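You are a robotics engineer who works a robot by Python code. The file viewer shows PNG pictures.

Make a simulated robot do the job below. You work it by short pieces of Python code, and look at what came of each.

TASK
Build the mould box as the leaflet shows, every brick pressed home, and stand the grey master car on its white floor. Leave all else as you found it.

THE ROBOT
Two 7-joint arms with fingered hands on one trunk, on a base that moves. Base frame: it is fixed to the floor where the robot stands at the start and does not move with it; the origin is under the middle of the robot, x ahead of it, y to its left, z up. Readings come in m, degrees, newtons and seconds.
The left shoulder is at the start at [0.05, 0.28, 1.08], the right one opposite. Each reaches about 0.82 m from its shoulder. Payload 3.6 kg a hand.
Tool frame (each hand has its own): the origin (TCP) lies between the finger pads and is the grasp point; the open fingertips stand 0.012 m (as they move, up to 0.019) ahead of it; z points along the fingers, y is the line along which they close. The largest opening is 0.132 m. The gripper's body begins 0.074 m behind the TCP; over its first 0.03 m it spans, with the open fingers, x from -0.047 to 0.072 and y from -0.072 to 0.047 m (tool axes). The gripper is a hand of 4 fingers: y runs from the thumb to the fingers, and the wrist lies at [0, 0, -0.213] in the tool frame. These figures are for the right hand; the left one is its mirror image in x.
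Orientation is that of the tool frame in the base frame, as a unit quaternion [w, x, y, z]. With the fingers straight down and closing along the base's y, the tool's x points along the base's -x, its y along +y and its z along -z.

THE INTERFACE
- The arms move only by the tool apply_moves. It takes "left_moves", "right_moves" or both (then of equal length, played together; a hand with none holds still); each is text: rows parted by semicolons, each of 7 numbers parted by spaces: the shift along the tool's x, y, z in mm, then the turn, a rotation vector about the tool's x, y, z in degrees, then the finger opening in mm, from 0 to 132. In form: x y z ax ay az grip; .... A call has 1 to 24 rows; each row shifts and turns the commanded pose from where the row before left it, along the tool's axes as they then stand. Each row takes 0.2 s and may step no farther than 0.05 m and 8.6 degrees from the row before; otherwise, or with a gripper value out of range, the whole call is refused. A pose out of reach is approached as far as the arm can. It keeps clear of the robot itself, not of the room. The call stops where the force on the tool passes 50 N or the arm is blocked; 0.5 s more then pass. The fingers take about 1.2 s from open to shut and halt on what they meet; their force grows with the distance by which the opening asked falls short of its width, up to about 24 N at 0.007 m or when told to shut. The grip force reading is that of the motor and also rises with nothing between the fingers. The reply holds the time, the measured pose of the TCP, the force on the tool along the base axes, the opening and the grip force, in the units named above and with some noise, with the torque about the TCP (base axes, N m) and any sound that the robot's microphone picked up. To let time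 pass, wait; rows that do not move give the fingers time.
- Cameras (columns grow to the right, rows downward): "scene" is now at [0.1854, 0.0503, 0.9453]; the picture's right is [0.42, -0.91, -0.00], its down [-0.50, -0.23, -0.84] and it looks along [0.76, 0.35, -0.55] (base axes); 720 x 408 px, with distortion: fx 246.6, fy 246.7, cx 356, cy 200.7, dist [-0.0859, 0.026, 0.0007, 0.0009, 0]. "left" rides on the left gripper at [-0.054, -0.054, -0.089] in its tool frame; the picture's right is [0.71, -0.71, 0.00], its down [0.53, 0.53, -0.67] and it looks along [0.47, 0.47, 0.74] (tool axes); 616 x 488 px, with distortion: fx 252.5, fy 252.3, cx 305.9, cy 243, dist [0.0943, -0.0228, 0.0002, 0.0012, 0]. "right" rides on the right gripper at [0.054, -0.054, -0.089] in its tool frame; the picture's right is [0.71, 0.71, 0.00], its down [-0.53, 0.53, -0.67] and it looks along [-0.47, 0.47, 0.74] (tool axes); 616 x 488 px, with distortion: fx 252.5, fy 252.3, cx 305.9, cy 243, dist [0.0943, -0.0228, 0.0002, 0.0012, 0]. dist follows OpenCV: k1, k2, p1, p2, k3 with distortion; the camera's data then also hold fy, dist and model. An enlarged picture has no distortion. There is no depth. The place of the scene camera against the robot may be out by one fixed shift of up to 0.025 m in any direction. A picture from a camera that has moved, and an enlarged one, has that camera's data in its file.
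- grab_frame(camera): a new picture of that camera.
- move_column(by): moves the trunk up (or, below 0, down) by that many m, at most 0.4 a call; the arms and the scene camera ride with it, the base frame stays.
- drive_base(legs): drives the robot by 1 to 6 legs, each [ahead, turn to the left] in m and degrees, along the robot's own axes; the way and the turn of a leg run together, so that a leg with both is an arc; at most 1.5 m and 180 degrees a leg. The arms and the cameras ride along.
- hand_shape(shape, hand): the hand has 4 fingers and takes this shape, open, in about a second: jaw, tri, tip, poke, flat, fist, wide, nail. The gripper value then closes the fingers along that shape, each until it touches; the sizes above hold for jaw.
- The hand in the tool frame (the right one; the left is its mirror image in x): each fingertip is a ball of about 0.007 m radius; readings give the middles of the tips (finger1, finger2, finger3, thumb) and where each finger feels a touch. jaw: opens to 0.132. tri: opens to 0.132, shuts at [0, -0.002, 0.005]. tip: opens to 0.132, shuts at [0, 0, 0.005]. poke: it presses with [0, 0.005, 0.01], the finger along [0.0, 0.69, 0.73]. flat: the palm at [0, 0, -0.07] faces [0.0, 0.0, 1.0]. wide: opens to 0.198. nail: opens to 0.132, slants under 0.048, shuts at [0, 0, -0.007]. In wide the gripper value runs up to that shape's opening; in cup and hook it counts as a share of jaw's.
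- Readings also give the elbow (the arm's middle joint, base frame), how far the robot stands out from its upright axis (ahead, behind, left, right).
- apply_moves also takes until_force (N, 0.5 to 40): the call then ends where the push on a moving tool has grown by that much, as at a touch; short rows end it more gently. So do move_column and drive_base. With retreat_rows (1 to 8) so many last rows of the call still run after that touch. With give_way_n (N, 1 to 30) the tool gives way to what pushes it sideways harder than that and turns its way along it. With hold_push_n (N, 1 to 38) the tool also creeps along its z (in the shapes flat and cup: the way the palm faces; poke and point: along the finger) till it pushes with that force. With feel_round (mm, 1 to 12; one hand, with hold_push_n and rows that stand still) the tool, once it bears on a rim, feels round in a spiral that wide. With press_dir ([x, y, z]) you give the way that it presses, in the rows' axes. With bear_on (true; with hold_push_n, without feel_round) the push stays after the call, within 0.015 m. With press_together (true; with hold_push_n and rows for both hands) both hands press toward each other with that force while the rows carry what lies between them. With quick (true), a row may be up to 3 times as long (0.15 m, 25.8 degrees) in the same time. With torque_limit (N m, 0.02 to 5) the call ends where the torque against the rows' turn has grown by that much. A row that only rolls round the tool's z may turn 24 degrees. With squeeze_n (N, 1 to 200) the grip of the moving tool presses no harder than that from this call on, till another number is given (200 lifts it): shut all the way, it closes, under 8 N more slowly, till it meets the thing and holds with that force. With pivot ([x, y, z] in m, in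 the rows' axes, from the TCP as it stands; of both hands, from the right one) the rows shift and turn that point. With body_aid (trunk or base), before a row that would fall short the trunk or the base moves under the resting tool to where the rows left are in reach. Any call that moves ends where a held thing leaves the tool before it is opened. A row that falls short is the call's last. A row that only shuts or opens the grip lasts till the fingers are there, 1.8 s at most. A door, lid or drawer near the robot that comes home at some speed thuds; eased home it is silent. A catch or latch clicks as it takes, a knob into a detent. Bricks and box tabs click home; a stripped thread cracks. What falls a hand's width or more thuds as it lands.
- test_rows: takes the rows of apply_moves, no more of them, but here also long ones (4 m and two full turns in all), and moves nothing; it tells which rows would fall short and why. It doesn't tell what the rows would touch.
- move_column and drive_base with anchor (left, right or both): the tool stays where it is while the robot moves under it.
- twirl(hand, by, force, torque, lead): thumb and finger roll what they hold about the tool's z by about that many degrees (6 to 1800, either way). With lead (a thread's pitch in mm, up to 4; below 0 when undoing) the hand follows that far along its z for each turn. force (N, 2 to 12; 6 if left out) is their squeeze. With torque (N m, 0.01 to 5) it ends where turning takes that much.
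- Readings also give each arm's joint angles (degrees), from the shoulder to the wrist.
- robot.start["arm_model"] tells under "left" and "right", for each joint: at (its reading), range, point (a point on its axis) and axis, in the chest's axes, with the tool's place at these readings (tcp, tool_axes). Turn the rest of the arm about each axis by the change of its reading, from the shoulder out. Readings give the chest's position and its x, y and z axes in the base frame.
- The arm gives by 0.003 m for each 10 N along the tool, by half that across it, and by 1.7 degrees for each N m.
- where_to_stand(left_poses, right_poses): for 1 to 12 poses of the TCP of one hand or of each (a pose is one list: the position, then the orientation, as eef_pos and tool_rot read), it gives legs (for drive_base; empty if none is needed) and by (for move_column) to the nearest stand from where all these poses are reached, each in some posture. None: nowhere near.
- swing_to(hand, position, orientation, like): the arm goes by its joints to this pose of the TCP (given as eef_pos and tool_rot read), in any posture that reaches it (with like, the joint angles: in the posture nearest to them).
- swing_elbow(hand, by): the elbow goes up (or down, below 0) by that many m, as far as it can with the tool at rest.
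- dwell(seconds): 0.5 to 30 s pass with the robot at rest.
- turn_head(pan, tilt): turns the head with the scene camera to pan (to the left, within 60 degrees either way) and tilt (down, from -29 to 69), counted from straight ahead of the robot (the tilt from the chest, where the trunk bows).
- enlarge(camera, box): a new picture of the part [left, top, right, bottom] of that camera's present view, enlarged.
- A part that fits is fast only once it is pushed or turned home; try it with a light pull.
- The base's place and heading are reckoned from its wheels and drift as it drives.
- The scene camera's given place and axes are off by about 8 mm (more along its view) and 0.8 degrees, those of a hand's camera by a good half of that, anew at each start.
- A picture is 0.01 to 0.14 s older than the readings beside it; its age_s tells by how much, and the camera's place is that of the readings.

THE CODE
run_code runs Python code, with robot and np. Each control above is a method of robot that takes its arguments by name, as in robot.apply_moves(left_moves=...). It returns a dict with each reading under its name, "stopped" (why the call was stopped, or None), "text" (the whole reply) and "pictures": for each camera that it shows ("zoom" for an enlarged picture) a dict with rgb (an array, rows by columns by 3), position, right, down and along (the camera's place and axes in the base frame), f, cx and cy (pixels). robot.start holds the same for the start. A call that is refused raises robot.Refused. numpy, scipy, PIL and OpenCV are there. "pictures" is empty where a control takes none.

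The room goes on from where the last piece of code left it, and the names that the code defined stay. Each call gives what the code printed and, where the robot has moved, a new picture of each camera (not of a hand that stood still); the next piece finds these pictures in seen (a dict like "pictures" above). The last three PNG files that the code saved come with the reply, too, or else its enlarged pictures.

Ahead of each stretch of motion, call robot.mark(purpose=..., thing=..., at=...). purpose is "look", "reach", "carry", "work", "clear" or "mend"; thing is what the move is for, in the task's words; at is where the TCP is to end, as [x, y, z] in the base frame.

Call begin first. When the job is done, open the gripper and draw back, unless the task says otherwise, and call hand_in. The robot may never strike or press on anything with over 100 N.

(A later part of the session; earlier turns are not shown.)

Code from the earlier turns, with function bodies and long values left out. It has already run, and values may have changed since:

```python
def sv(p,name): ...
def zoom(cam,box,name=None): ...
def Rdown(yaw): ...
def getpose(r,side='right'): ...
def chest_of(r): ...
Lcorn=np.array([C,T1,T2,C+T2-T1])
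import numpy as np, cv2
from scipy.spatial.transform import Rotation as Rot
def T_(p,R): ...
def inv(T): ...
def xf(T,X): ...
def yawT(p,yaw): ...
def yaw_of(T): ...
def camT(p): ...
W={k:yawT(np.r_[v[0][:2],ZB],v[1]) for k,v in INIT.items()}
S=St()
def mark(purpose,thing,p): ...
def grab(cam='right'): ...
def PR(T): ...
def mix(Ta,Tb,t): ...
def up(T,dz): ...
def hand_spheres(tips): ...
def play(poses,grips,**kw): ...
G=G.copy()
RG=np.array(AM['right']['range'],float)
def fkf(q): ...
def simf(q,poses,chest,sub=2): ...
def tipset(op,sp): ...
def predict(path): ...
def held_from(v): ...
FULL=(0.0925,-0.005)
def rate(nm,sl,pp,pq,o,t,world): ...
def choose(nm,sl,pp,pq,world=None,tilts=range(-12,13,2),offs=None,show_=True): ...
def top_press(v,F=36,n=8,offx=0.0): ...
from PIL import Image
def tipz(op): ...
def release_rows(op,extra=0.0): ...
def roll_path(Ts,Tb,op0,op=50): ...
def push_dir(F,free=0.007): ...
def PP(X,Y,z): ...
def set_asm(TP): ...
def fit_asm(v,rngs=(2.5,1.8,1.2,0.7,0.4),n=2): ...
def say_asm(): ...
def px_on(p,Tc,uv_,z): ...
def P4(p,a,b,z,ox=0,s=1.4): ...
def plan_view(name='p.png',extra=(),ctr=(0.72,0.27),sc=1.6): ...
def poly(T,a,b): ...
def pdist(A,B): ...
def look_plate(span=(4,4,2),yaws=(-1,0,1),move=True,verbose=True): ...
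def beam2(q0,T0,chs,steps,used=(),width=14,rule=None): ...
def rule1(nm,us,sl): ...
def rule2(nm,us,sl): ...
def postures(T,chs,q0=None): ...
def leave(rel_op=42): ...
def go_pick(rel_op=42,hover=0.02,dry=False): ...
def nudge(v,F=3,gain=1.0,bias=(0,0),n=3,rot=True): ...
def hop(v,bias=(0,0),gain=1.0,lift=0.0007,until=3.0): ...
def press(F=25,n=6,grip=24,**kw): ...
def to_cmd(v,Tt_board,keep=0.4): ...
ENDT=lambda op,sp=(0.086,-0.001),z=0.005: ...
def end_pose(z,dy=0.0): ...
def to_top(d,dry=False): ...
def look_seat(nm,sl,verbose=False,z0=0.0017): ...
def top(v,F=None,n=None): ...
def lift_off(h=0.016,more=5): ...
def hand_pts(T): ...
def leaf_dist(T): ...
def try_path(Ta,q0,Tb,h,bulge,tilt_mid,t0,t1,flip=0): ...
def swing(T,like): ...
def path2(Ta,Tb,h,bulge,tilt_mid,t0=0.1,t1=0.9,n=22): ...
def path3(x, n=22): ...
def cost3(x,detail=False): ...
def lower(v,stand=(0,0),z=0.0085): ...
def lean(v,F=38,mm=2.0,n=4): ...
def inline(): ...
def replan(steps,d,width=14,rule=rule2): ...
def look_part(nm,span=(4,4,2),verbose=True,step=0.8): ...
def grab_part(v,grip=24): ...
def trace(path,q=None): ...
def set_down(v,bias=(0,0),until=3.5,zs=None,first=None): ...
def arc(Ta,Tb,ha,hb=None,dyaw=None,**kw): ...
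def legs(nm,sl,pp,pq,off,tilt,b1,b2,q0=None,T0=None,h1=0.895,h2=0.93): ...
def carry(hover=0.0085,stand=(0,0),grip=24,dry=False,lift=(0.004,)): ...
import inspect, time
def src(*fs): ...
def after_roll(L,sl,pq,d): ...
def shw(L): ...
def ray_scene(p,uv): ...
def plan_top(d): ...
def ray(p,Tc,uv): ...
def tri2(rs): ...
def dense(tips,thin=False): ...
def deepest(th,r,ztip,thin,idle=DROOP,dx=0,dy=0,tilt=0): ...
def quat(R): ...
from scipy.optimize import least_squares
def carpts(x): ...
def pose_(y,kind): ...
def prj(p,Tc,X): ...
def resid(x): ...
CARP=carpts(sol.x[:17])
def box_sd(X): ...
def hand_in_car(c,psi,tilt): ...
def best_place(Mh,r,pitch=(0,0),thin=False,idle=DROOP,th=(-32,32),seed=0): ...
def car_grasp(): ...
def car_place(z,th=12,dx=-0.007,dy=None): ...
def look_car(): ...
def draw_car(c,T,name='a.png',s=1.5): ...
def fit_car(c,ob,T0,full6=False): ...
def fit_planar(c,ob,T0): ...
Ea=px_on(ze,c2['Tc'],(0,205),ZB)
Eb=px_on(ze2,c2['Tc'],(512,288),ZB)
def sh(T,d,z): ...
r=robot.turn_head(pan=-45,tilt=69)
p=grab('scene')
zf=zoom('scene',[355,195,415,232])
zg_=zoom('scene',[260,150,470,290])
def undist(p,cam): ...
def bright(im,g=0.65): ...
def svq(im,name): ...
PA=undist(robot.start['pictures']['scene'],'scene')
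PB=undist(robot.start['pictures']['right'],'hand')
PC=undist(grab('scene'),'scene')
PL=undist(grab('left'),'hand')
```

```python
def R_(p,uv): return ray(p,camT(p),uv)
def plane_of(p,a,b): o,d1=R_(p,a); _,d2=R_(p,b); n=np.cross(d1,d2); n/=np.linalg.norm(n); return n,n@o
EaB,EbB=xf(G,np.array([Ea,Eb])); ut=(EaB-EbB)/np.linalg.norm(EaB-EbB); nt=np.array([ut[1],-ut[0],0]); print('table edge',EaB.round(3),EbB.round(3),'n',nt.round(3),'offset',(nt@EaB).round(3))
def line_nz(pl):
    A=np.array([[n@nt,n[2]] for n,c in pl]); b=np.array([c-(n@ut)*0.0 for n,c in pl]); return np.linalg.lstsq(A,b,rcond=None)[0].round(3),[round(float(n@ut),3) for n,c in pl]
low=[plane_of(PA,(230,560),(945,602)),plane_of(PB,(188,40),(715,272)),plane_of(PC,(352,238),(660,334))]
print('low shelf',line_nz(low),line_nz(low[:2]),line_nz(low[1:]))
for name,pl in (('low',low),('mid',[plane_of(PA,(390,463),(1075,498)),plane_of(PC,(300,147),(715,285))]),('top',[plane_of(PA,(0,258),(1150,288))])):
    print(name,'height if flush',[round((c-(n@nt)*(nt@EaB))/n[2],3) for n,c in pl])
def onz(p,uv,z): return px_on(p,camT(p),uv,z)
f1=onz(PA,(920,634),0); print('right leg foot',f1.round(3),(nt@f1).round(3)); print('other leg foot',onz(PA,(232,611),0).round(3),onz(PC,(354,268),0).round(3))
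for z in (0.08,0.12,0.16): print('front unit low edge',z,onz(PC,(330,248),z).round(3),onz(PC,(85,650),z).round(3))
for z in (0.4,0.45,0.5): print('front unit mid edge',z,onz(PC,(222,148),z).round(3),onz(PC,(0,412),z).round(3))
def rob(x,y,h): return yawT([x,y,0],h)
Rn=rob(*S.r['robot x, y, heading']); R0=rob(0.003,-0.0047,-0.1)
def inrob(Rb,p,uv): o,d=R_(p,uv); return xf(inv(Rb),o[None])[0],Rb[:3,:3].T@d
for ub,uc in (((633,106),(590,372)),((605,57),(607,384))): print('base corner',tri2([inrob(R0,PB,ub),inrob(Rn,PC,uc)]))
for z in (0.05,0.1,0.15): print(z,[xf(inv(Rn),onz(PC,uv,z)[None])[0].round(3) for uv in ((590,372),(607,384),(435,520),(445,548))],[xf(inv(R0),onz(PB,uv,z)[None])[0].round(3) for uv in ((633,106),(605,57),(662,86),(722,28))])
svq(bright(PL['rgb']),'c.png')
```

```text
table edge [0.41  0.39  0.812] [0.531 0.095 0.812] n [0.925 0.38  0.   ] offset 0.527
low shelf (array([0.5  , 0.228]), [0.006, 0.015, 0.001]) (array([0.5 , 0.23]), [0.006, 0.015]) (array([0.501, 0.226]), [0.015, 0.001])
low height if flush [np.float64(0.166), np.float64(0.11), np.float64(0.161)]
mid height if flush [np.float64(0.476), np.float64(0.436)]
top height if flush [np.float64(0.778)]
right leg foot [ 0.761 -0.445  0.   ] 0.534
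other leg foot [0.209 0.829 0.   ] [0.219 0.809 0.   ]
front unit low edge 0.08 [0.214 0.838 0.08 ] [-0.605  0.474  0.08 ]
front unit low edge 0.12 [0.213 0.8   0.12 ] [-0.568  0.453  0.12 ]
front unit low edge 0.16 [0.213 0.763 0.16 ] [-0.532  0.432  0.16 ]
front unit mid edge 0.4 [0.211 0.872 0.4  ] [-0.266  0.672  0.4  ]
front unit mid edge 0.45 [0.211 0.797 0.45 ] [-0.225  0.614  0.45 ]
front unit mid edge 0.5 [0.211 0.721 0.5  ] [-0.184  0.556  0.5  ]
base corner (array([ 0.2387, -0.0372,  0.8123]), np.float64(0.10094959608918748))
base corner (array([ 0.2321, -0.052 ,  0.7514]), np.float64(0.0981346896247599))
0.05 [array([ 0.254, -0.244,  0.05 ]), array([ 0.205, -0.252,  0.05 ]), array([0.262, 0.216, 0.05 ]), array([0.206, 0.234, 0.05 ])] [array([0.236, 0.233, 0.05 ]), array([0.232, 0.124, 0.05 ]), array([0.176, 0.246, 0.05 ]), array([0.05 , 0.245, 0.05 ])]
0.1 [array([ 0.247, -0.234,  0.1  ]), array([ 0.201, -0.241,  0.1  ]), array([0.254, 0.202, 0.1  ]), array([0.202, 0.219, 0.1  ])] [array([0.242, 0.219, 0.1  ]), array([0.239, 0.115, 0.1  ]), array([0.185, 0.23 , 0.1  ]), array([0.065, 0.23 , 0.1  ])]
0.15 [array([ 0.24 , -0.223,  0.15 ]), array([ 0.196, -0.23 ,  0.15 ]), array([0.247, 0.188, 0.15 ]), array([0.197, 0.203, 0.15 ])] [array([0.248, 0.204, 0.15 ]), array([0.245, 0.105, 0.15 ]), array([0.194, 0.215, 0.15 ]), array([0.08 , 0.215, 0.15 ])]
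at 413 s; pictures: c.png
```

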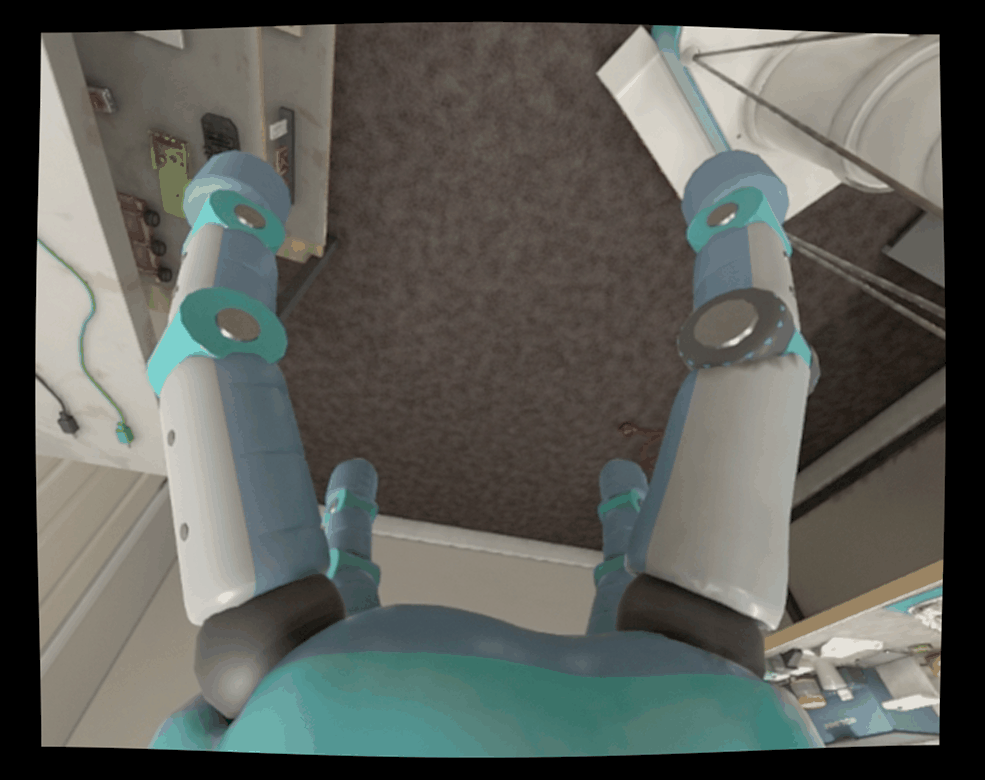

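```python
def nu(p): p=np.atleast_2d(p); return np.c_[p@nt,p@ut,p[:,2]].round(3)
def from_nu(n,u,z=0): return nt*n+ut*u+np.array([0,0,z])
for nm_,uv in (('plate corner',(886,252)),('plate2',(925,213)),('plate3',(944,285)),('panel a',(792,495)),('panel b',(945,368)),('baseboard a',(382,515)),('baseboard b',(600,550)),('red thing',(628,430)),('front unit leg',(333,240))):
    X=onz(PL,uv,0); print(nm_,X.round(2),nu(X), 'robot',xf(inv(Rn),X[None]).round(2))
print('robot',nu(Rn[:3,3]),'car',nu(px_on(zf,camT(zf),(360,205),0.012)),'leaflet',nu(np.array(Lcorn)),'box',nu((G@W['P'])[:3,3]),'table heading',np.degrees(np.arctan2(ut[1],ut[0])))
# the car on the floor: it lies on its left side
obf=dict(roofFR=(333,220),roofRR=(375,254),roofRL=(368,276),roofFL=(329,243),botRR=(448,244),deckRR=(424,271),deckRL=(416,292))
ks=list(obf); P_=np.array([CARP[k] for k in ks]); U_=np.array([obf[k] for k in ks],float)
def side_pose(x,y,yaw,z=0.0148,roll=-90): return T_([x,y,z],Rot.from_euler('ZX',[yaw,roll],degrees=True).as_matrix())
s=least_squares(lambda y:(prj(zf,camT(zf),xf(side_pose(*y),P_))-U_).ravel(),[0.535,0.117,90]); print(s.x,s.fun.round(1)); Tfloor=side_pose(*s.x); print(Tfloor.round(3))
def floor_grasp(Tf,lean=17,side=8,gx=-0.007,ps=None):
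    ps=yaw_of(Tf)-90 if ps is None else ps
    R=Rdown(ps)@Rot.from_euler('x',-lean,degrees=True).as_matrix()@Rot.from_euler('y',side,degrees=True).as_matrix()
    c=xf(Tf,np.array([[gx,0,0.0106]]))[0]; return T_(c-R[:,2]*0.005,R)
Tfg=floor_grasp(Tfloor); print(Tfg.round(3)); print('wrist',nu(xf(Tfg,np.array([[0,0,-0.213]]))))
print(robot.where_to_stand(right_poses=[list(T[:3,3])+quat(T[:3,:3]) for T in (Tfg,up(Tfg,0.05))])['text'][:400])
```

```text
plate corner [ 0.24 -0.84  0.  ] [[-0.097 -0.872  0.   ]] robot [[-0.71 -0.14  0.  ]]
plate2 [ 0.35 -0.8   0.  ] [[ 0.018 -0.869  0.   ]] robot [[-0.66 -0.24  0.  ]]
plate3 [ 0.33 -1.1   0.  ] [[-0.117 -1.139  0.   ]] robot [[-0.96 -0.24  0.  ]]
panel a [-0.47 -1.92  0.  ] [[-1.163 -1.601  0.   ]] robot [[-1.84  0.48  0.  ]]
panel b [ 0.24 -1.5   0.  ] [[-0.348 -1.482  0.   ]] robot [[-1.37 -0.19  0.  ]]
baseboard a [-1.96 -0.48  0.  ] [[-1.999  0.299  0.   ]] robot [[-0.52  2.08  0.  ]]
baseboard b [-1.45 -1.66  0.  ] [[-1.976 -0.981  0.   ]] robot [[-1.65  1.49  0.  ]]
red thing [-0.71 -0.91  0.  ] [[-1.005 -0.573  0.   ]] robot [[-0.85  0.8   0.  ]]
front unit leg [-0.78  0.39  0.  ] [[-0.574  0.652  0.   ]] robot [[0.44 0.97 0.  ]]
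robot [[ 0.093 -0.171  0.   ]] car [[ 0.532 -0.092  0.012]] leaflet [[ 0.578 -0.648  0.819]
 [ 0.557 -0.502  1.081]
 [ 0.966 -0.445  1.085]
 [ 0.987 -0.591  0.823]] box [[0.671 0.12  0.812]] table heading 112.35193898010711
[ 0.5328  0.115  87.347 ] [ 2.4  1.8 -0.8  1.8 -1.4 -0.8 -0.2 -1.1  0.9 -0.   0.6 -1.6 -1.6 -0.1]
[[ 0.046 -0.    -0.999  0.533]
 [ 0.999  0.     0.046  0.115]
 [ 0.    -1.     0.     0.015]
 [ 0.     0.     0.     1.   ]]
[[ 0.005  0.955  0.296  0.52 ]
 [ 0.991 -0.044  0.126  0.108]
 [ 0.133  0.292 -0.947  0.02 ]
 [ 0.     0.     0.     1.   ]]
wrist [[ 0.454 -0.099  0.221]]
legs: [[0.075, 0.0]]
by: -0.4
at 413 s; pictures: scene
```

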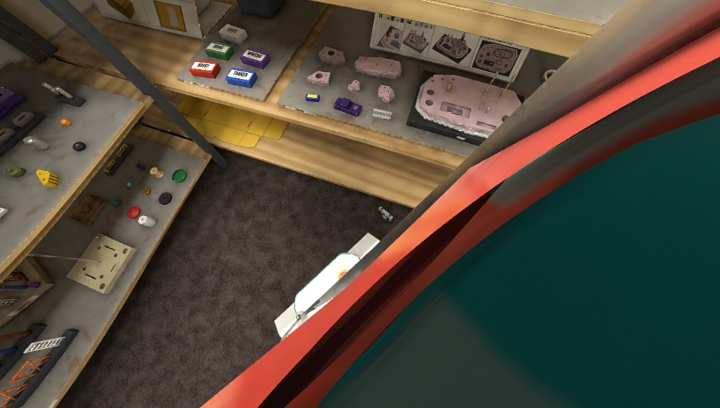

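```python
t0=time.time()
def wts(Ts):
    t=robot.where_to_stand(right_poses=[[float(x) for x in list(T[:3,3])+quat(T[:3,:3])] for T in Ts])['text']; return t.replace('\n',' ').replace('legs: ','').replace('by: ','')
# the same grasp as seen from a stand that lies along the table, put before the present robot
for right in (0.44,0.51,0.58):
    row=[]
    for ahead in (-0.1,0.0,0.1,0.2,0.3):
        Rv=yawT(from_nu(0.532-right,-0.092-ahead),112.35); row.append(wts([Rn@inv(Rv)@Tfg]))
    print(right,row)
print(time.time()-t0)
```

```text
0.44 ['[[0.0, 26.6], [-0.1677, 0.0], [0.0, -26.6]] -0.4', '[[0.0, 45.0], [-0.1061, 0.0], [0.0, -45.0]] -0.4', '[] -0.4', '[[0.0, -45.0], [0.1061, 0.0], [0.0, 45.0]] -0.4', '[[0.0, -45.0], [0.1061, 0.0], [0.0, 45.0]] -0.4']
0.51 ['[[0.0, 45.0], [-0.2121, 0.0], [0.0, -45.0]] -0.4', '[[0.0, 45.0], [-0.1061, 0.0], [0.0, -45.0]] -0.4', '[[0.0, -90.0], [0.075, 0.0], [0.0, 90.0]] -0.4', '[[0.0, -45.0], [0.1061, 0.0], [0.0, 45.0]] -0.4', '[[0.0, -45.0], [0.1061, 0.0], [0.0, 45.0]] -0.4']
0.58 ['[[0.0, 45.0], [-0.2121, 0.0], [0.0, -45.0]] -0.4', '[[0.0, 63.4], [-0.1677, 0.0], [0.0, -63.4]] -0.4', '[[0.0, 63.4], [-0.1677, 0.0], [0.0, -63.4]] -0.4', '[[0.0, -45.0], [0.1061, 0.0], [0.0, 45.0]] -0.4', '[[0.0, -45.0], [0.1061, 0.0], [0.0, 45.0]] -0.4']
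3.975576162338257
at 413 s; pictures: scene
```

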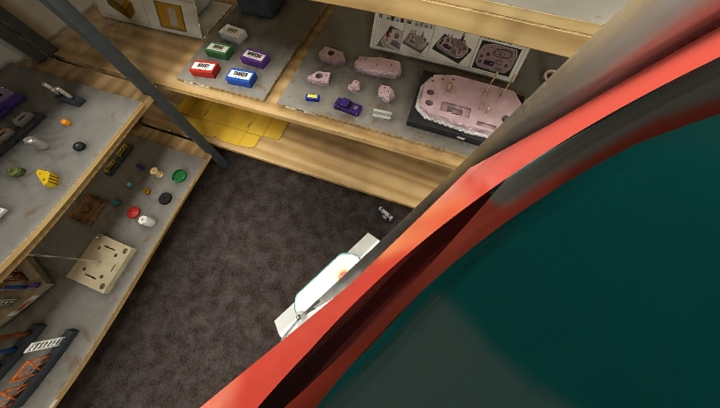

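```python
def arm_balls(q,chs,op=60):
    cp,cR=chs; p,R,pts,axs=fkf(np.array(q,float)); pts=pts@cR.T+cp; T=T_(cR@p+cp,cR@R); X=[];Rr=[];N=[]
    def seg(a,b,r0,r1,nm,n=5):
        for s in np.linspace(0,1,n): X.append(a+(b-a)*s);Rr.append(r0+(r1-r0)*s);N.append(nm)
    seg(pts[1],pts[2],0.085,0.07,'shoulder',2); seg(pts[2],pts[3],0.06,0.06,'upper'); seg(pts[3],pts[3],0.07,0.07,'elbow',1); seg(pts[3],pts[5],0.055,0.045,'fore'); seg(pts[5],pts[5],0.055,0.055,'wrist',1)
    seg(*xf(T,np.array([[0,0,-0.19],[0,0,-0.125]])),0.038,0.036,'neck',4); seg(*xf(T,np.array([[0,0,-0.11],[0,0,-0.085]])),0.044,0.046,'palm',2); seg(*xf(T,np.array([[0.03,-0.03,-0.11],[0.06,-0.06,-0.1]])),0.02,0.027,'camera',3)
    Xh,Rh,Ih=hand_spheres(tipset(op,FULL)); X+=list(xf(T,Xh));Rr+=list(Rh);N+=['f%d'%i for i in Ih]
    return np.array(X),np.array(Rr),N,T
SHELF=dict(n=0.50,z0=0.16)
def room_gap(X,Rr,N):
    n,u,z=X@nt,X@ut,X[:,2]; out={}
    def bx(lo,hi): P=np.c_[n,u,z]; q=np.maximum(np.array(lo)-P,P-np.array(hi)); return np.linalg.norm(np.maximum(q,0),axis=1)+np.minimum(q.max(1),0)-Rr
    out['table']=bx((SHELF['n'],-0.75,SHELF['z0']),(1.2,1.2,0.8124)); out['front']=bx((-0.62,0.60,0),(0.52,1.2,0.85)); out['box']=bx((0.58,0.03,0.8),(0.77,0.21,0.882)); out['leaf']=bx((0.54,-0.75,0.8),(1.0,-0.43,1.09)); out['floor']=z-Rr
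    return {k:(int(round(d.min()*1e3)),N[d.argmin()]) for k,d in out.items()}
def gap_of(q,chs,op=60): return room_gap(*arm_balls(q,chs,op)[:3])
def chest_at(Rb,z,ahead,pitch): return xf(Rb,np.array([[ahead,0,z]]))[0],Rb[:3,:3]@Rot.from_euler('y',pitch,degrees=True).as_matrix()
Rst=Rn@yawT([-0.115,0,0],26.5); print(nu(Rst[:3,3]),yaw_of(Rst)); chl=chest_at(Rst,0.722,0.08,12)
def ik(T,chs,q0,it=60):
    qs,e=simf(q0,[PR(mix(arm_balls(q0,chs)[3],T,k)) for k in np.linspace(0,1,13)[1:]]+[PR(T)]*4,chs); return qs[-1],np.linalg.norm(arm_balls(qs[-1],chs)[3]-T)
rng=np.random.default_rng(0); sols=[]
for k in range(250):
    q0=RG[:,0]+(RG[:,1]-RG[:,0])*rng.uniform(0.1,0.9,7); q,e=ik(Tfg,chl,q0)
    if e<0.003: sols.append(q)
rows=[]
for q in sols:
    el=fkf(q)[2][3]@chl[1].T+chl[0]; rows.append((int(np.minimum(q-RG[:,0],RG[:,1]-q).min()),q.round().astype(int).tolist(),nu(el)[0].tolist(),gap_of(q,chl)['table']))
for r_ in sorted(rows,key=lambda x:-x[0])[:30]: print(r_)
print(gap_of(S.r['right_joint angles'],chest_of(S.r)))
```

```text
[[ 0.042 -0.274  0.   ]] 112.29999999999998
(43, [-13, 20, -8, 71, -3, -46, 128], [0.428, -0.282, 0.444], (-12, 'neck'))
(42, [-13, 19, -6, 71, -4, -46, 126], [0.424, -0.283, 0.442], (-12, 'neck'))
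(42, [-13, 21, -9, 71, -3, -47, 130], [0.434, -0.281, 0.445], (-12, 'neck'))
(41, [-13, 22, -11, 71, -2, -47, 131], [0.438, -0.28, 0.446], (-12, 'neck'))
(40, [-13, 17, -3, 71, -4, -46, 124], [0.416, -0.285, 0.44], (-12, 'neck'))
(37, [-14, 15, 0, 71, -5, -46, 120], [0.404, -0.286, 0.437], (-12, 'neck'))
(33, [-12, 27, -18, 71, 0, -47, 138], [0.458, -0.272, 0.453], (-28, 'elbow'))
(33, [-12, 27, -18, 71, 0, -47, 138], [0.459, -0.272, 0.453], (-29, 'elbow'))
(31, [-13, 8, 11, 71, -8, -45, 109], [0.373, -0.283, 0.429], (-12, 'neck'))
(29, [-13, 7, 13, 71, -9, -45, 107], [0.367, -0.282, 0.428], (-12, 'neck'))
(29, [34, 47, -117, 72, 13, -39, -139], [0.521, -0.06, 0.5], (-91, 'elbow'))
(28, [-10, 31, -24, 71, 1, -47, 144], [0.473, -0.264, 0.458], (-43, 'elbow'))
(27, [31, 48, -111, 72, 13, -40, -145], [0.528, -0.074, 0.5], (-98, 'elbow'))
(27, [-12, 4, 17, 71, -9, -44, 103], [0.354, -0.279, 0.425], (-12, 'neck'))
(27, [31, 48, -111, 72, 13, -39, -144], [0.527, -0.073, 0.5], (-97, 'elbow'))
(27, [-12, 5, 16, 71, -9, -45, 105], [0.358, -0.28, 0.426], (-12, 'neck'))
(27, [-12, 5, 16, 71, -9, -45, 104], [0.358, -0.28, 0.426], (-12, 'neck'))
(24, [-11, 1, 21, 71, -10, -44, 99], [0.342, -0.274, 0.423], (-12, 'neck'))
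(23, [-9, 34, -29, 71, 2, -47, 149], [0.485, -0.256, 0.462], (-55, 'elbow'))
(22, [27, 49, -105, 72, 13, -40, -150], [0.533, -0.088, 0.499], (-103, 'elbow'))
(21, [-8, 35, -31, 71, 3, -47, 150], [0.489, -0.253, 0.464], (-59, 'elbow'))
(21, [-10, -2, 27, 71, -11, -43, 94], [0.328, -0.268, 0.42], (-12, 'neck'))
(21, [-8, 35, -32, 71, 3, -47, 151], [0.49, -0.251, 0.465], (-60, 'elbow'))
(21, [-10, -1, 26, 71, -11, -43, 94], [0.33, -0.268, 0.42], (-12, 'neck'))
(20, [-9, -3, 29, 71, -12, -43, 92], [0.323, -0.265, 0.419], (-12, 'neck'))
(19, [-9, -4, 30, 71, -12, -43, 90], [0.319, -0.263, 0.418], (-12, 'neck'))
(19, [25, 49, -101, 72, 12, -41, -153], [0.535, -0.096, 0.499], (-105, 'elbow'))
(19, [-8, 36, -33, 71, 3, -46, 152], [0.494, -0.248, 0.466], (-64, 'elbow'))
(18, [-8, -5, 32, 71, -12, -43, 89], [0.315, -0.26, 0.418], (-12, 'neck'))
(18, [25, 50, -101, 72, 12, -41, -153], [0.536, -0.098, 0.499], (-106, 'elbow'))
{'table': (21, 'f0'), 'front': (566, 'f2'), 'box': (48, 'f3'), 'leaf': (49, 'elbow'), 'floor': (833, 'f0')}
at 413 s; pictures: none, as the robot has not moved
```

```python
def arc_pose(Rb,d,a):
    a_=np.radians(a); return Rb@yawT([d*np.sin(a_)/a_,d*(1-np.cos(a_))/a_,0] if abs(a)>1e-6 else [d,0,0],a)
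qn=np.array(S.r['right_joint angles']); chn=chest_of(S.r); Tch=T_(chn[0],chn[1])
for k in (0.0,0.25,0.5,0.75,1):
    Rk=arc_pose(Rn,-0.14*k,26.5*k); Tk=Rk@inv(Rn)@Tch; print(k,nu(Rk[:3,3]),gap_of(qn,(Tk[:3,3],Tk[:3,:3]),38))
ch1=(Tk[:3,3],Tk[:3,:3])
for n_,u_,z_ in ((0.36,-0.06,0.64),(0.33,-0.03,0.66),(0.33,0.03,0.66)):
    Tt=T_(from_nu(n_,u_,z_),Tfg[:3,:3])
    for qs_ in ([-13,8,11,71,-8,-45,109],[-13,-2,27,71,-11,-43,94],[-13,20,-8,71,-3,-46,128]):
        q,e=ik(Tt,ch1,np.array(qs_,float)); gs=[gap_of(qn+(q-qn)*k,ch1,38) for k in np.linspace(0,1,13)]
        tp=np.array([arm_balls(qn+(q-qn)*k,ch1)[3][:3,3] for k in np.linspace(0,1,7)])
        print((n_,u_,z_),q.round().astype(int).tolist(),round(e,4),[g['table'] for g in gs][1::2],'box',min(g['box'][0] for g in gs))
    print(nu(tp).tolist())
```

```text
0.0 [[ 0.093 -0.171  0.   ]] {'table': (21, 'f0'), 'front': (566, 'f2'), 'box': (50, 'f3'), 'leaf': (49, 'elbow'), 'floor': (833, 'f0')}
0.25 [[ 0.08  -0.203  0.   ]] {'table': (21, 'f0'), 'front': (552, 'f2'), 'box': (30, 'f3'), 'leaf': (78, 'elbow'), 'floor': (833, 'f0')}
0.5 [[ 0.07  -0.237  0.   ]] {'table': (21, 'f0'), 'front': (543, 'f2'), 'box': (45, 'f3'), 'leaf': (109, 'elbow'), 'floor': (833, 'f0')}
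0.75 [[ 0.063 -0.271  0.   ]] {'table': (21, 'f0'), 'front': (539, 'f2'), 'box': (50, 'camera'), 'leaf': (134, 'upper'), 'floor': (833, 'f0')}
1 [[ 0.061 -0.306  0.   ]] {'table': (23, 'f0'), 'front': (539, 'f2'), 'box': (65, 'camera'), 'leaf': (147, 'shoulder'), 'floor': (833, 'f0')}
(0.36, -0.06, 0.64) [-18, -12, -5, 109, -30, -90, 109] 0.0001 [(41, 'f0'), (58, 'camera'), (66, 'elbow'), (6, 'elbow'), (30, 'elbow'), (87, 'f1')] box 65
(0.36, -0.06, 0.64) [-18, -23, 4, 109, -37, -83, 100] 0.0001 [(47, 'f0'), (70, 'camera'), (50, 'elbow'), (2, 'elbow'), (66, 'elbow'), (83, 'f1')] box 65
(0.36, -0.06, 0.64) [-14, 7, -19, 109, -16, -98, 128] 0.0001 [(32, 'f0'), (45, 'camera'), (74, 'f2'), (39, 'elbow'), (1, 'elbow'), (32, 'elbow')] box 65
[[0.414, 0.004, 0.853], [0.391, 0.029, 0.811], [0.37, 0.048, 0.773], [0.358, 0.054, 0.739], [0.356, 0.042, 0.704], [0.36, 0.005, 0.669], [0.36, -0.06, 0.64]]
(0.33, -0.03, 0.66) [-12, -15, -7, 108, -34, -94, 110] 0.0001 [(40, 'f0'), (61, 'camera'), (63, 'elbow'), (5, 'elbow'), (40, 'elbow'), (113, 'f1')] box 65
(0.33, -0.03, 0.66) [-13, -23, -1, 108, -40, -89, 104] 0.0001 [(45, 'f0'), (70, 'camera'), (52, 'elbow'), (4, 'elbow'), (68, 'elbow'), (110, 'f1')] box 65
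(0.33, -0.03, 0.66) [-8, 4, -20, 108, -18, -103, 129] 0.0001 [(32, 'f0'), (49, 'camera'), (80, 'f2'), (34, 'elbow'), (2, 'elbow'), (46, 'elbow')] box 65
[[0.414, 0.004, 0.853], [0.39, 0.034, 0.813], [0.366, 0.057, 0.778], [0.351, 0.068, 0.747], [0.343, 0.06, 0.716], [0.339, 0.028, 0.685], [0.33, -0.03, 0.66]]
(0.33, 0.03, 0.66) [0, -13, -3, 98, -32, -96, 112] 0.0001 [(38, 'f0'), (65, 'camera'), (74, 'elbow'), (15, 'elbow'), (37, 'elbow'), (105, 'f1')] box 65
(0.33, 0.03, 0.66) [0, -22, 7, 98, -41, -90, 104] 0.0001 [(43, 'f0'), (77, 'camera'), (62, 'elbow'), (13, 'elbow'), (66, 'f2'), (100, 'f1')] box 65
(0.33, 0.03, 0.66) [3, 4, -17, 98, -15, -103, 129] 0.0001 [(31, 'f0'), (54, 'f3'), (65, 'f2'), (40, 'f2'), (8, 'elbow'), (48, 'elbow')] box 64
[[0.414, 0.004, 0.853], [0.394, 0.052, 0.821], [0.377, 0.09, 0.792], [0.365, 0.113, 0.763], [0.359, 0.113, 0.73], [0.35, 0.085, 0.693], [0.33, 0.03, 0.66]]
at 413 s; pictures: none, as the robot has not moved
```

```python
mark('mend','grey master car',Tfg[:3,3])
r=robot.drive_base(legs=[[-0.14,26.5]]); S.r=r
print(r['stopped'],r['right_eef_pos'],r['robot x, y, heading'],r['right_wrist_force'],[l for l in r['text'].split('\n') if 'heard' in l])
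S.cmd=T_(*getpose(r)); Rn=rob(*r['robot x, y, heading']); print(nu(Rn[:3,3]))
qn=np.array(r['right_joint angles']); ch1=chest_of(r)
for n_,u_,z_ in ((0.32,0.10,0.68),(0.30,0.14,0.68),(0.34,0.14,0.70)):
    Tt=T_(from_nu(n_,u_,z_),Tfg[:3,:3])
    for qs_ in ([-13,8,11,71,-8,-45,109],[-13,20,-8,71,-3,-46,128]):
        q,e=ik(Tt,ch1,np.array(qs_,float)); gs=[gap_of(qn+(q-qn)*k,ch1,38) for k in np.linspace(0,1,25)]
        print((n_,u_,z_),q.round().astype(int).tolist(),round(e,4),min(g['table'] for g in gs[3:]),'box',min(g['box'][0] for g in gs),'front',min(g['front'][0] for g in gs))
PD=undist(grab('right'),'hand'); PE=undist(grab('scene'),'scene')
```

```text
None [0.3891, 0.1667, 0.8525] [0.1828, -0.2564, 112.5] [-0.3, -0.1, 0.2] []
[[ 0.072 -0.307  0.   ]]
(0.32, 0.1, 0.68) [14, -13, 0, 86, -31, -99, 116] 0.0001 (22, 'elbow') box 57 front 329
(0.32, 0.1, 0.68) [15, 2, -15, 86, -13, -105, 130] 0.0001 (21, 'elbow') box 54 front 359
(0.3, 0.14, 0.68) [22, -13, 3, 75, -31, -97, 120] 0.0001 (16, 'f2') box 57 front 287
(0.3, 0.14, 0.68) [24, -1, -14, 75, -12, -101, 132] 0.0001 (12, 'f2') box 53 front 316
(0.34, 0.14, 0.7) [21, -9, 3, 81, -27, -101, 115] 0.0001 (11, 'f2') box 57 front 295
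(0.34, 0.14, 0.7) [22, 4, -13, 81, -9, -105, 129] 0.0001 (3, 'f2') box 54 front 322
at 415 s; pictures: scene, right, left
```

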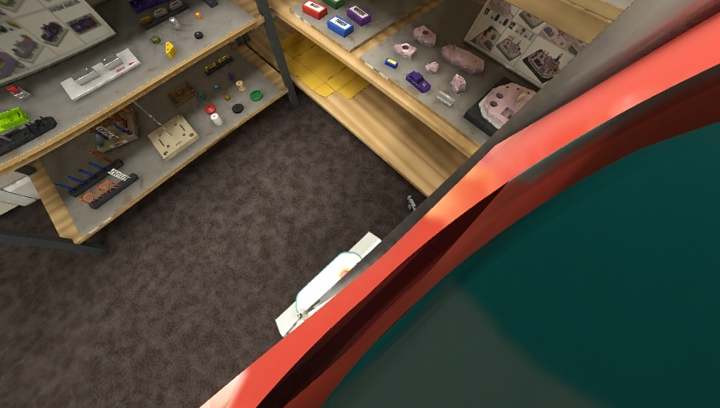

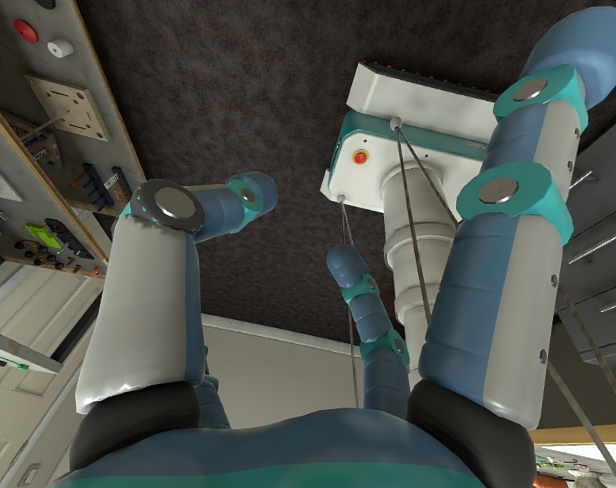

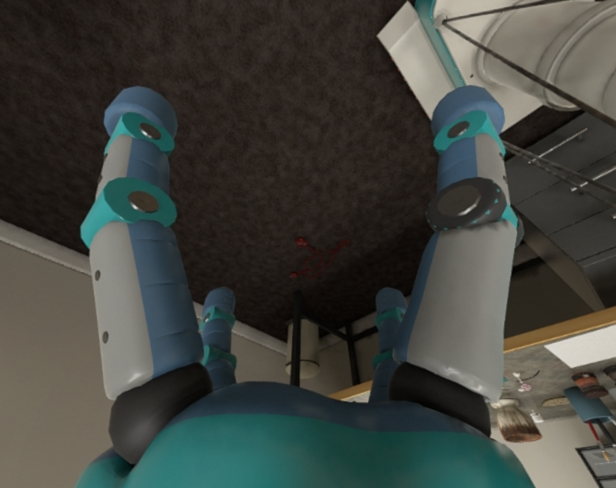

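```python
zf2=zoom('scene',[385,185,445,222]); sv(zf2,'c.png'); svq(bright(PE['rgb']),'d.png')
print(prj(zf2,camT(zf2),xf(Tfloor,np.array([CARP[k] for k in ('roofFR','scFR','wsR')]))).round())
T1=S.cmd.copy(); T1[:3,3]+=from_nu(-0.09,0.05,0.0); pth=[PR(mix(S.cmd,T1,k)) for k in (0.2,0.55,0.87,1)]; q1=trace(pth)[-1]
Tt=T_(from_nu(0.31,0.10,0.68),Tfg[:3,:3]); qsw,e=ik(Tt,ch1,np.array([14,-8,-4,86,-25,-101,120.])); gs=[gap_of(q1+(qsw-q1)*k,ch1,38) for k in np.linspace(0,1,25)]
print(qsw.round(),[g['table'] for g in gs[::2]],min(g['front'][0] for g in gs))
print(nu(np.array([arm_balls(q1+(qsw-q1)*k,ch1)[3][:3,3] for k in np.linspace(0,1,7)])).tolist())
```

```text
[[286. 231.]
 [269. 178.]
 [295. 208.]]
[[31, 86, -51, 133, 73, -64, -90], [36, 78, -52, 131, 71, -70, -86], [40, 71, -53, 129, 69, -74, -82], [41, 69, -54, 128, 69, -76, -81]] 0.6
[  14.   -9.   -5.   86.  -26. -101.  121.] [(87, 'f0'), (117, 'camera'), (121, 'camera'), (119, 'elbow'), (92, 'elbow'), (68, 'elbow'), (47, 'elbow'), (37, 'elbow'), (42, 'elbow'), (58, 'elbow'), (82, 'elbow'), (110, 'elbow'), (140, 'elbow')] 335
[[0.333, 0.056, 0.853], [0.306, 0.124, 0.847], [0.293, 0.177, 0.841], [0.297, 0.206, 0.823], [0.311, 0.205, 0.785], [0.319, 0.169, 0.733], [0.31, 0.1, 0.68]]
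at 415 s; pictures: c.png, d.png
```

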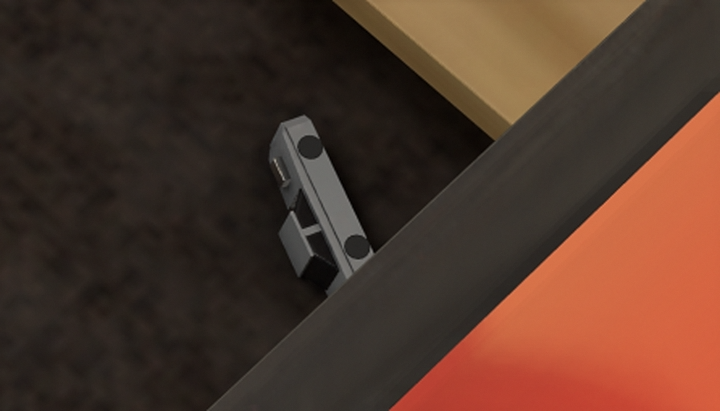

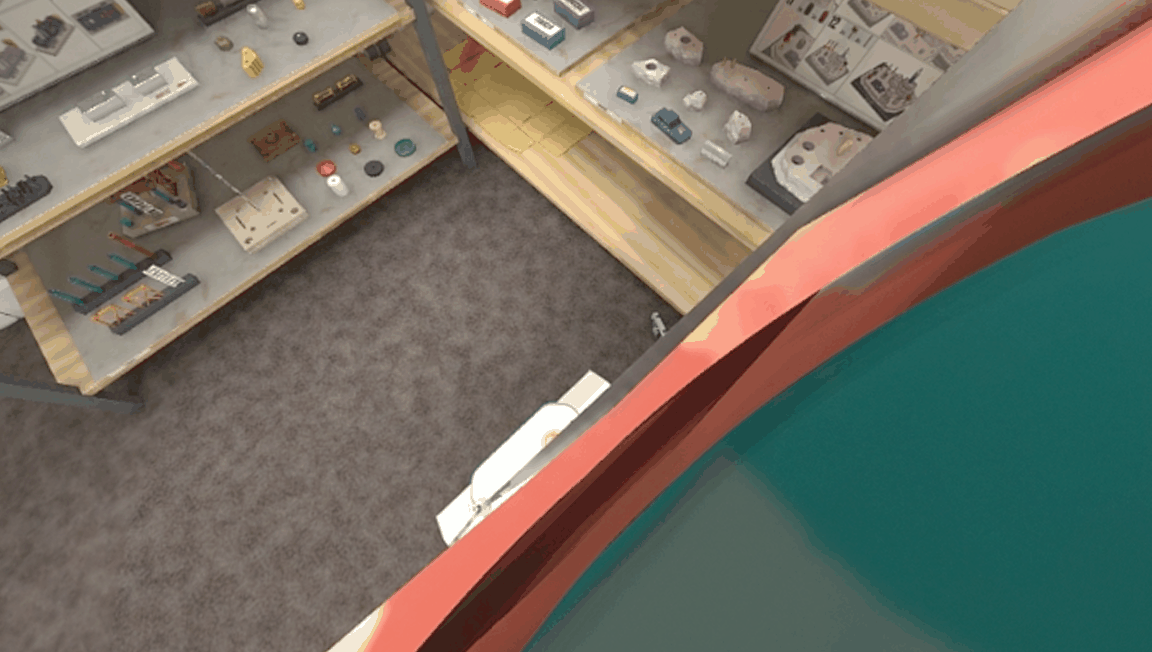

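```python
mark('mend','grey master car',Tt[:3,3])
r=play(pth,38)
if not r['stopped']:
    r=swing(Tt,qsw); print(gap_of(r['right_joint angles'],chest_of(r),38))
    PF=undist(grab('right'),'hand')
```

```text
t 416.5 pos [0.2874, 0.1789, 0.8509] off [ 0.6  0.2 -1.6] F [0.1, 0.4, 0.6] Tq [0.0, 0.01, 0.01] open 0.0376 grip 0.0 q [41, 69, -54, 128, 69, -76, -81] | []
Traceback (most recent call last):
  File "code269", line 4, in <module>
    r=swing(Tt,qsw); print(gap_of(r['right_joint angles'],chest_of(r),38))
  File "code143", line 2, in swing
    q_=Rot.from_matrix(T[:3,:3]).as_quat(); r=robot.swing_to(hand='right',position=[float(x) for x in T[:3,3]],orientation=[float(q_[3]),float(q_[0]),float(q_[1]),float(q_[2])],like=[float(x) for x in like])
                                              ~~~~~~~~~~~~~~^^^^^^^^^^^^^^^^^^^^^^^^^^^^^^^^^^^^^^^^^^^^^^^^^^^^^^^^^^^^^^^^^^^^^^^^^^^^^^^^^^^^^^^^^^^^^^^^^^^^^^^^^^^^^^^^^^^^^^^^^^^^^^^^^^^^^^^^^^^^^^^^^^^
Refused: it found no way there; nothing moved
at 417 s; pictures: scene, right
```

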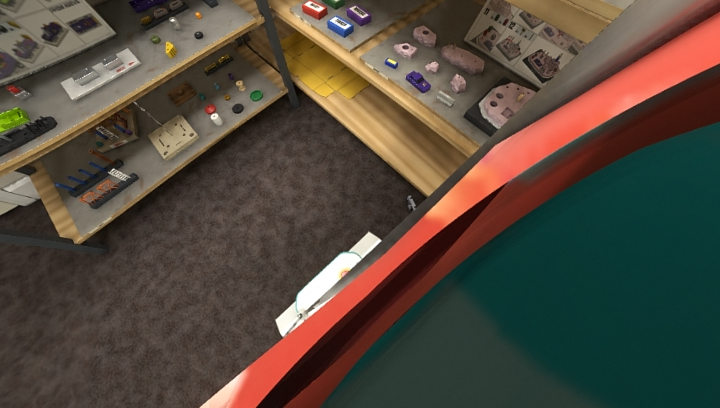

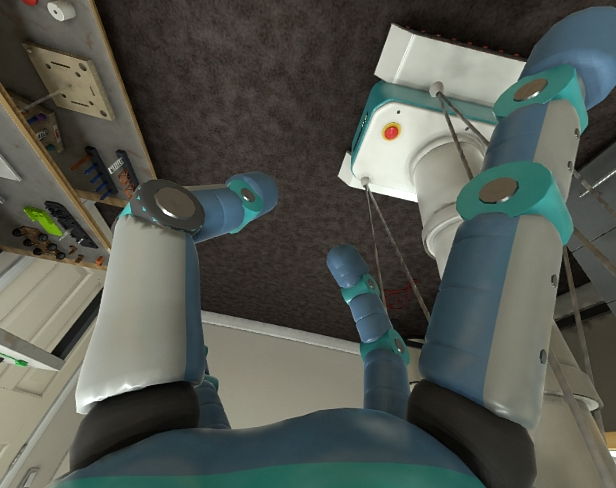

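```python
q1=np.array(S.r['right_joint angles']); ch1=chest_of(S.r); cands=[]
for n_,u_,z_ in ((0.34,0.04,0.58),(0.33,0.07,0.60),(0.31,0.06,0.60)):
    Tt=T_(from_nu(n_,u_,z_),Tfg[:3,:3])
    for qs_ in ([5,-8,4,80,-20,-75,110],[5,2,-8,80,-12,-78,122]):
        q,e=ik(Tt,ch1,np.array(qs_,float)); gs=[gap_of(q1+(q-q1)*k,ch1,38) for k in np.linspace(0,1,25)]
        el=nu(fkf(q)[2][3]@ch1[1].T+ch1[0])[0]; print((n_,u_,z_),q.round().astype(int).tolist(),round(e,4),min(g['table'] for g in gs),'elbow',el); cands.append((Tt,q,min(g['table'][0] for g in gs)))
for Tt,q,g_ in cands:
    if g_<25: continue
    try:
        mark('mend','grey master car',Tt[:3,3]); r=swing(Tt,q); print(gap_of(r['right_joint angles'],chest_of(r),38)); PF=undist(grab('right'),'hand'); break
    except robot.Refused as e: print('refused',e)
```

```text
(0.34, 0.04, 0.58) [3, -12, 1, 78, -31, -81, 119] 0.0001 (23, 'elbow') elbow [ 0.289 -0.239  0.859]
(0.34, 0.04, 0.58) [4, -2, -11, 78, -20, -86, 129] 0.0001 (19, 'elbow') elbow [ 0.335 -0.234  0.853]
(0.33, 0.07, 0.6) [9, -12, 2, 76, -31, -85, 119] 0.0001 (31, 'elbow') elbow [ 0.286 -0.212  0.864]
(0.33, 0.07, 0.6) [9, -3, -10, 77, -20, -89, 129] 0.0001 (26, 'elbow') elbow [ 0.33  -0.206  0.858]
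(0.31, 0.06, 0.6) [7, -14, 0, 77, -33, -85, 121] 0.0001 (30, 'elbow') elbow [ 0.275 -0.221  0.865]
(0.31, 0.06, 0.6) [8, -5, -12, 77, -22, -90, 130] 0.0001 (25, 'elbow') elbow [ 0.319 -0.214  0.858]
refused it found no way there; nothing moved
t 421.2 off [ 0.6 -0.4 -0.2] F [-0.4, 0.1, 0.6] q [9.1, -4.5, -8.3, 76.8, -21.6, -88.6, 127.2] stopped None ['chest position: [0.1799, -0.2488, 1.162]']
{'table': (113, 'elbow'), 'front': (424, 'camera'), 'box': (252, 'f1'), 'leaf': (168, 'shoulder'), 'floor': (582, 'f3')}
at 421 s; pictures: scene, right
```

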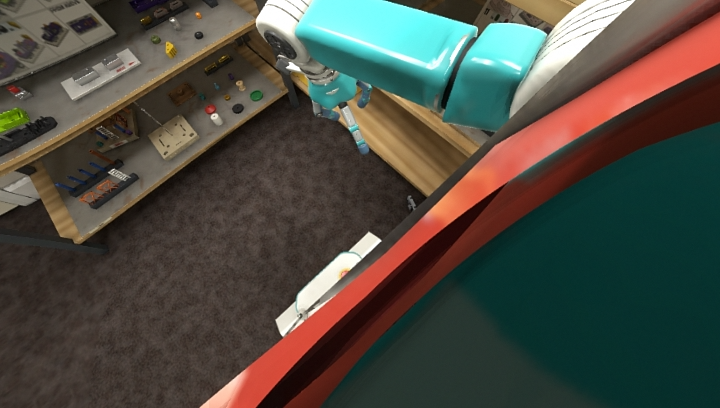

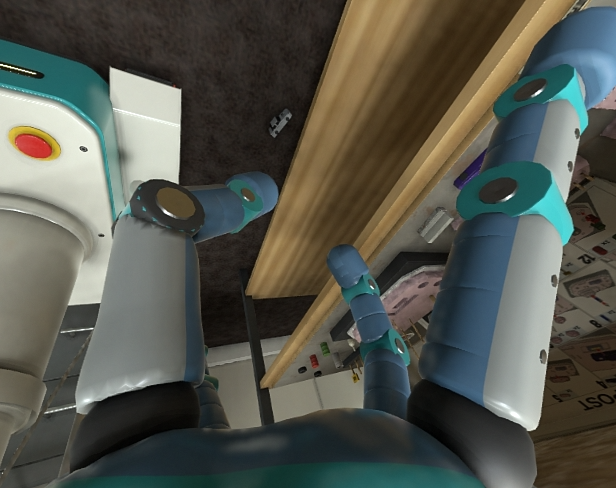

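```python
zF1=zoom('right',[250,95,315,150]); zF1e=zoom('right',[235,0,400,310]); sv(zF1,'c.png'); sv(zF1e,'d.png')
mark('mend','grey master car',S.cmd[:3,3]-[0,0,0.4])
r=robot.move_column(by=-0.4); S.r=r; S.cmd=T_(*getpose(r))
print(r['stopped'],r['time'],r['right_eef_pos'],nu(np.array(r['right_eef_pos'])),r['right_joint angles'],r['right_wrist_force'],r['chest position'],r['chest axes'],r['trunk travel left (down, up)'],r['left_eef_pos'],[l for l in r['text'].split('\n') if 'heard' in l])
print(gap_of(r['right_joint angles'],chest_of(r),38))
```

```text
None 426.7 [0.2779, 0.1909, 0.2008] [[0.33  0.071 0.201]] [17.2, -3.3, -7.6, 94.9, -23.9, -92.2, 126.4] [0.7, 0.1, 0.6] [0.1499, -0.1752, 0.7637] [[-0.3516, 0.843, -0.407], [-0.9229, -0.3849, 0.0], [-0.1566, 0.3756, 0.9134]] [-0.039, 0.637] [-0.3217, -0.0383, 0.6473] []
{'table': (61, 'shoulder'), 'front': (423, 'camera'), 'box': (236, 'shoulder'), 'leaf': (219, 'shoulder'), 'floor': (184, 'f3')}
at 427 s; pictures: scene, right, left, c.png, d.png
```

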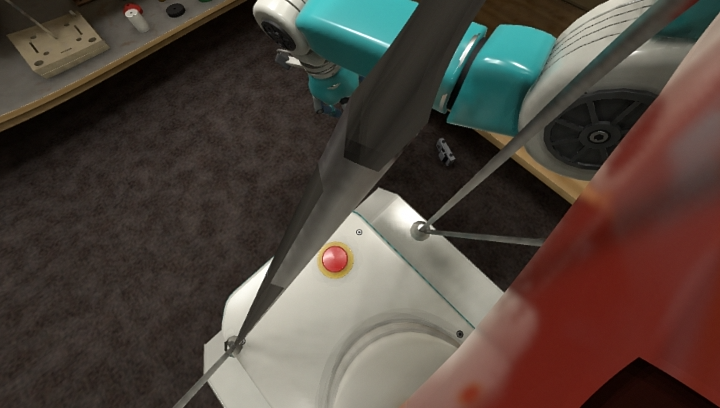

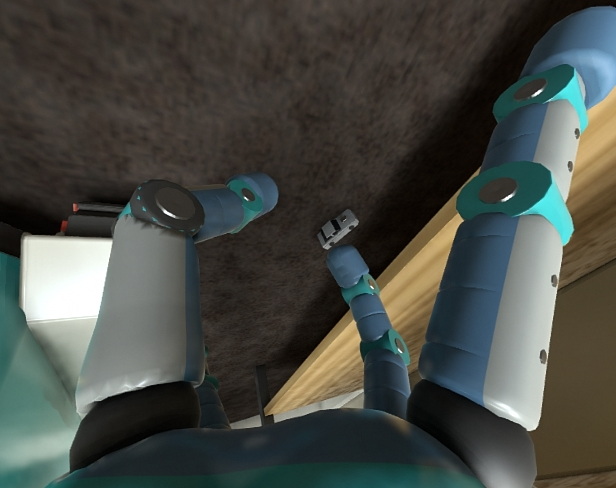

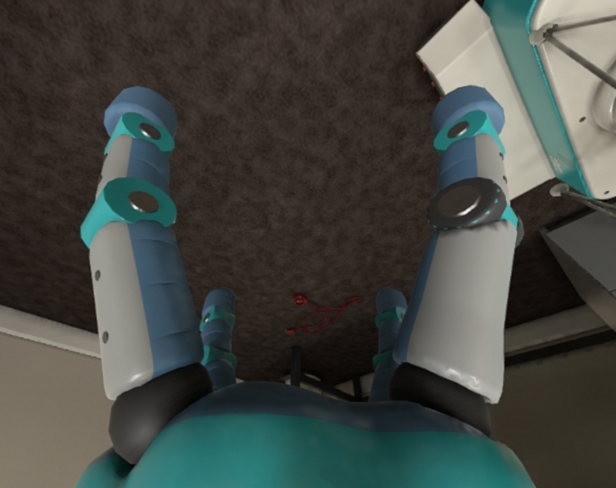

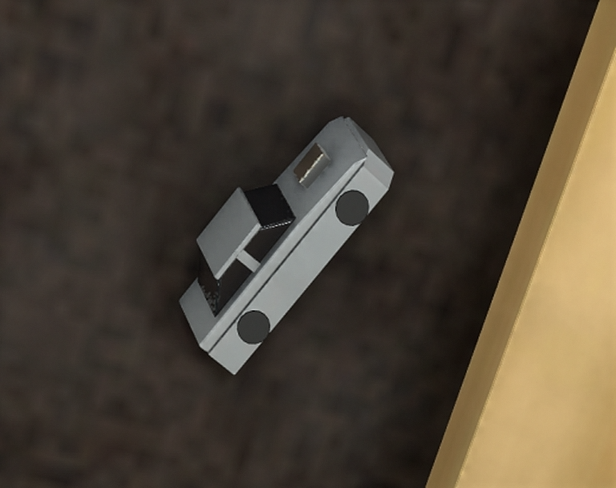

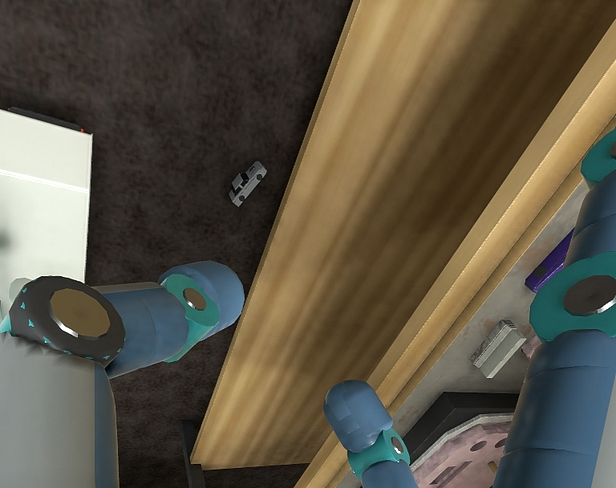

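```python
zF2=zoom('right',[305,200,370,255]); zF2e=zoom('right',[240,150,500,430]); sv(zF2,'c.png'); sv(zF2e,'d.png'); zF2s=zoom('scene',[415,130,475,172]); sv(zF2s,'e.png')
```

```text
at 427 s; pictures: c.png, d.png, e.png
```

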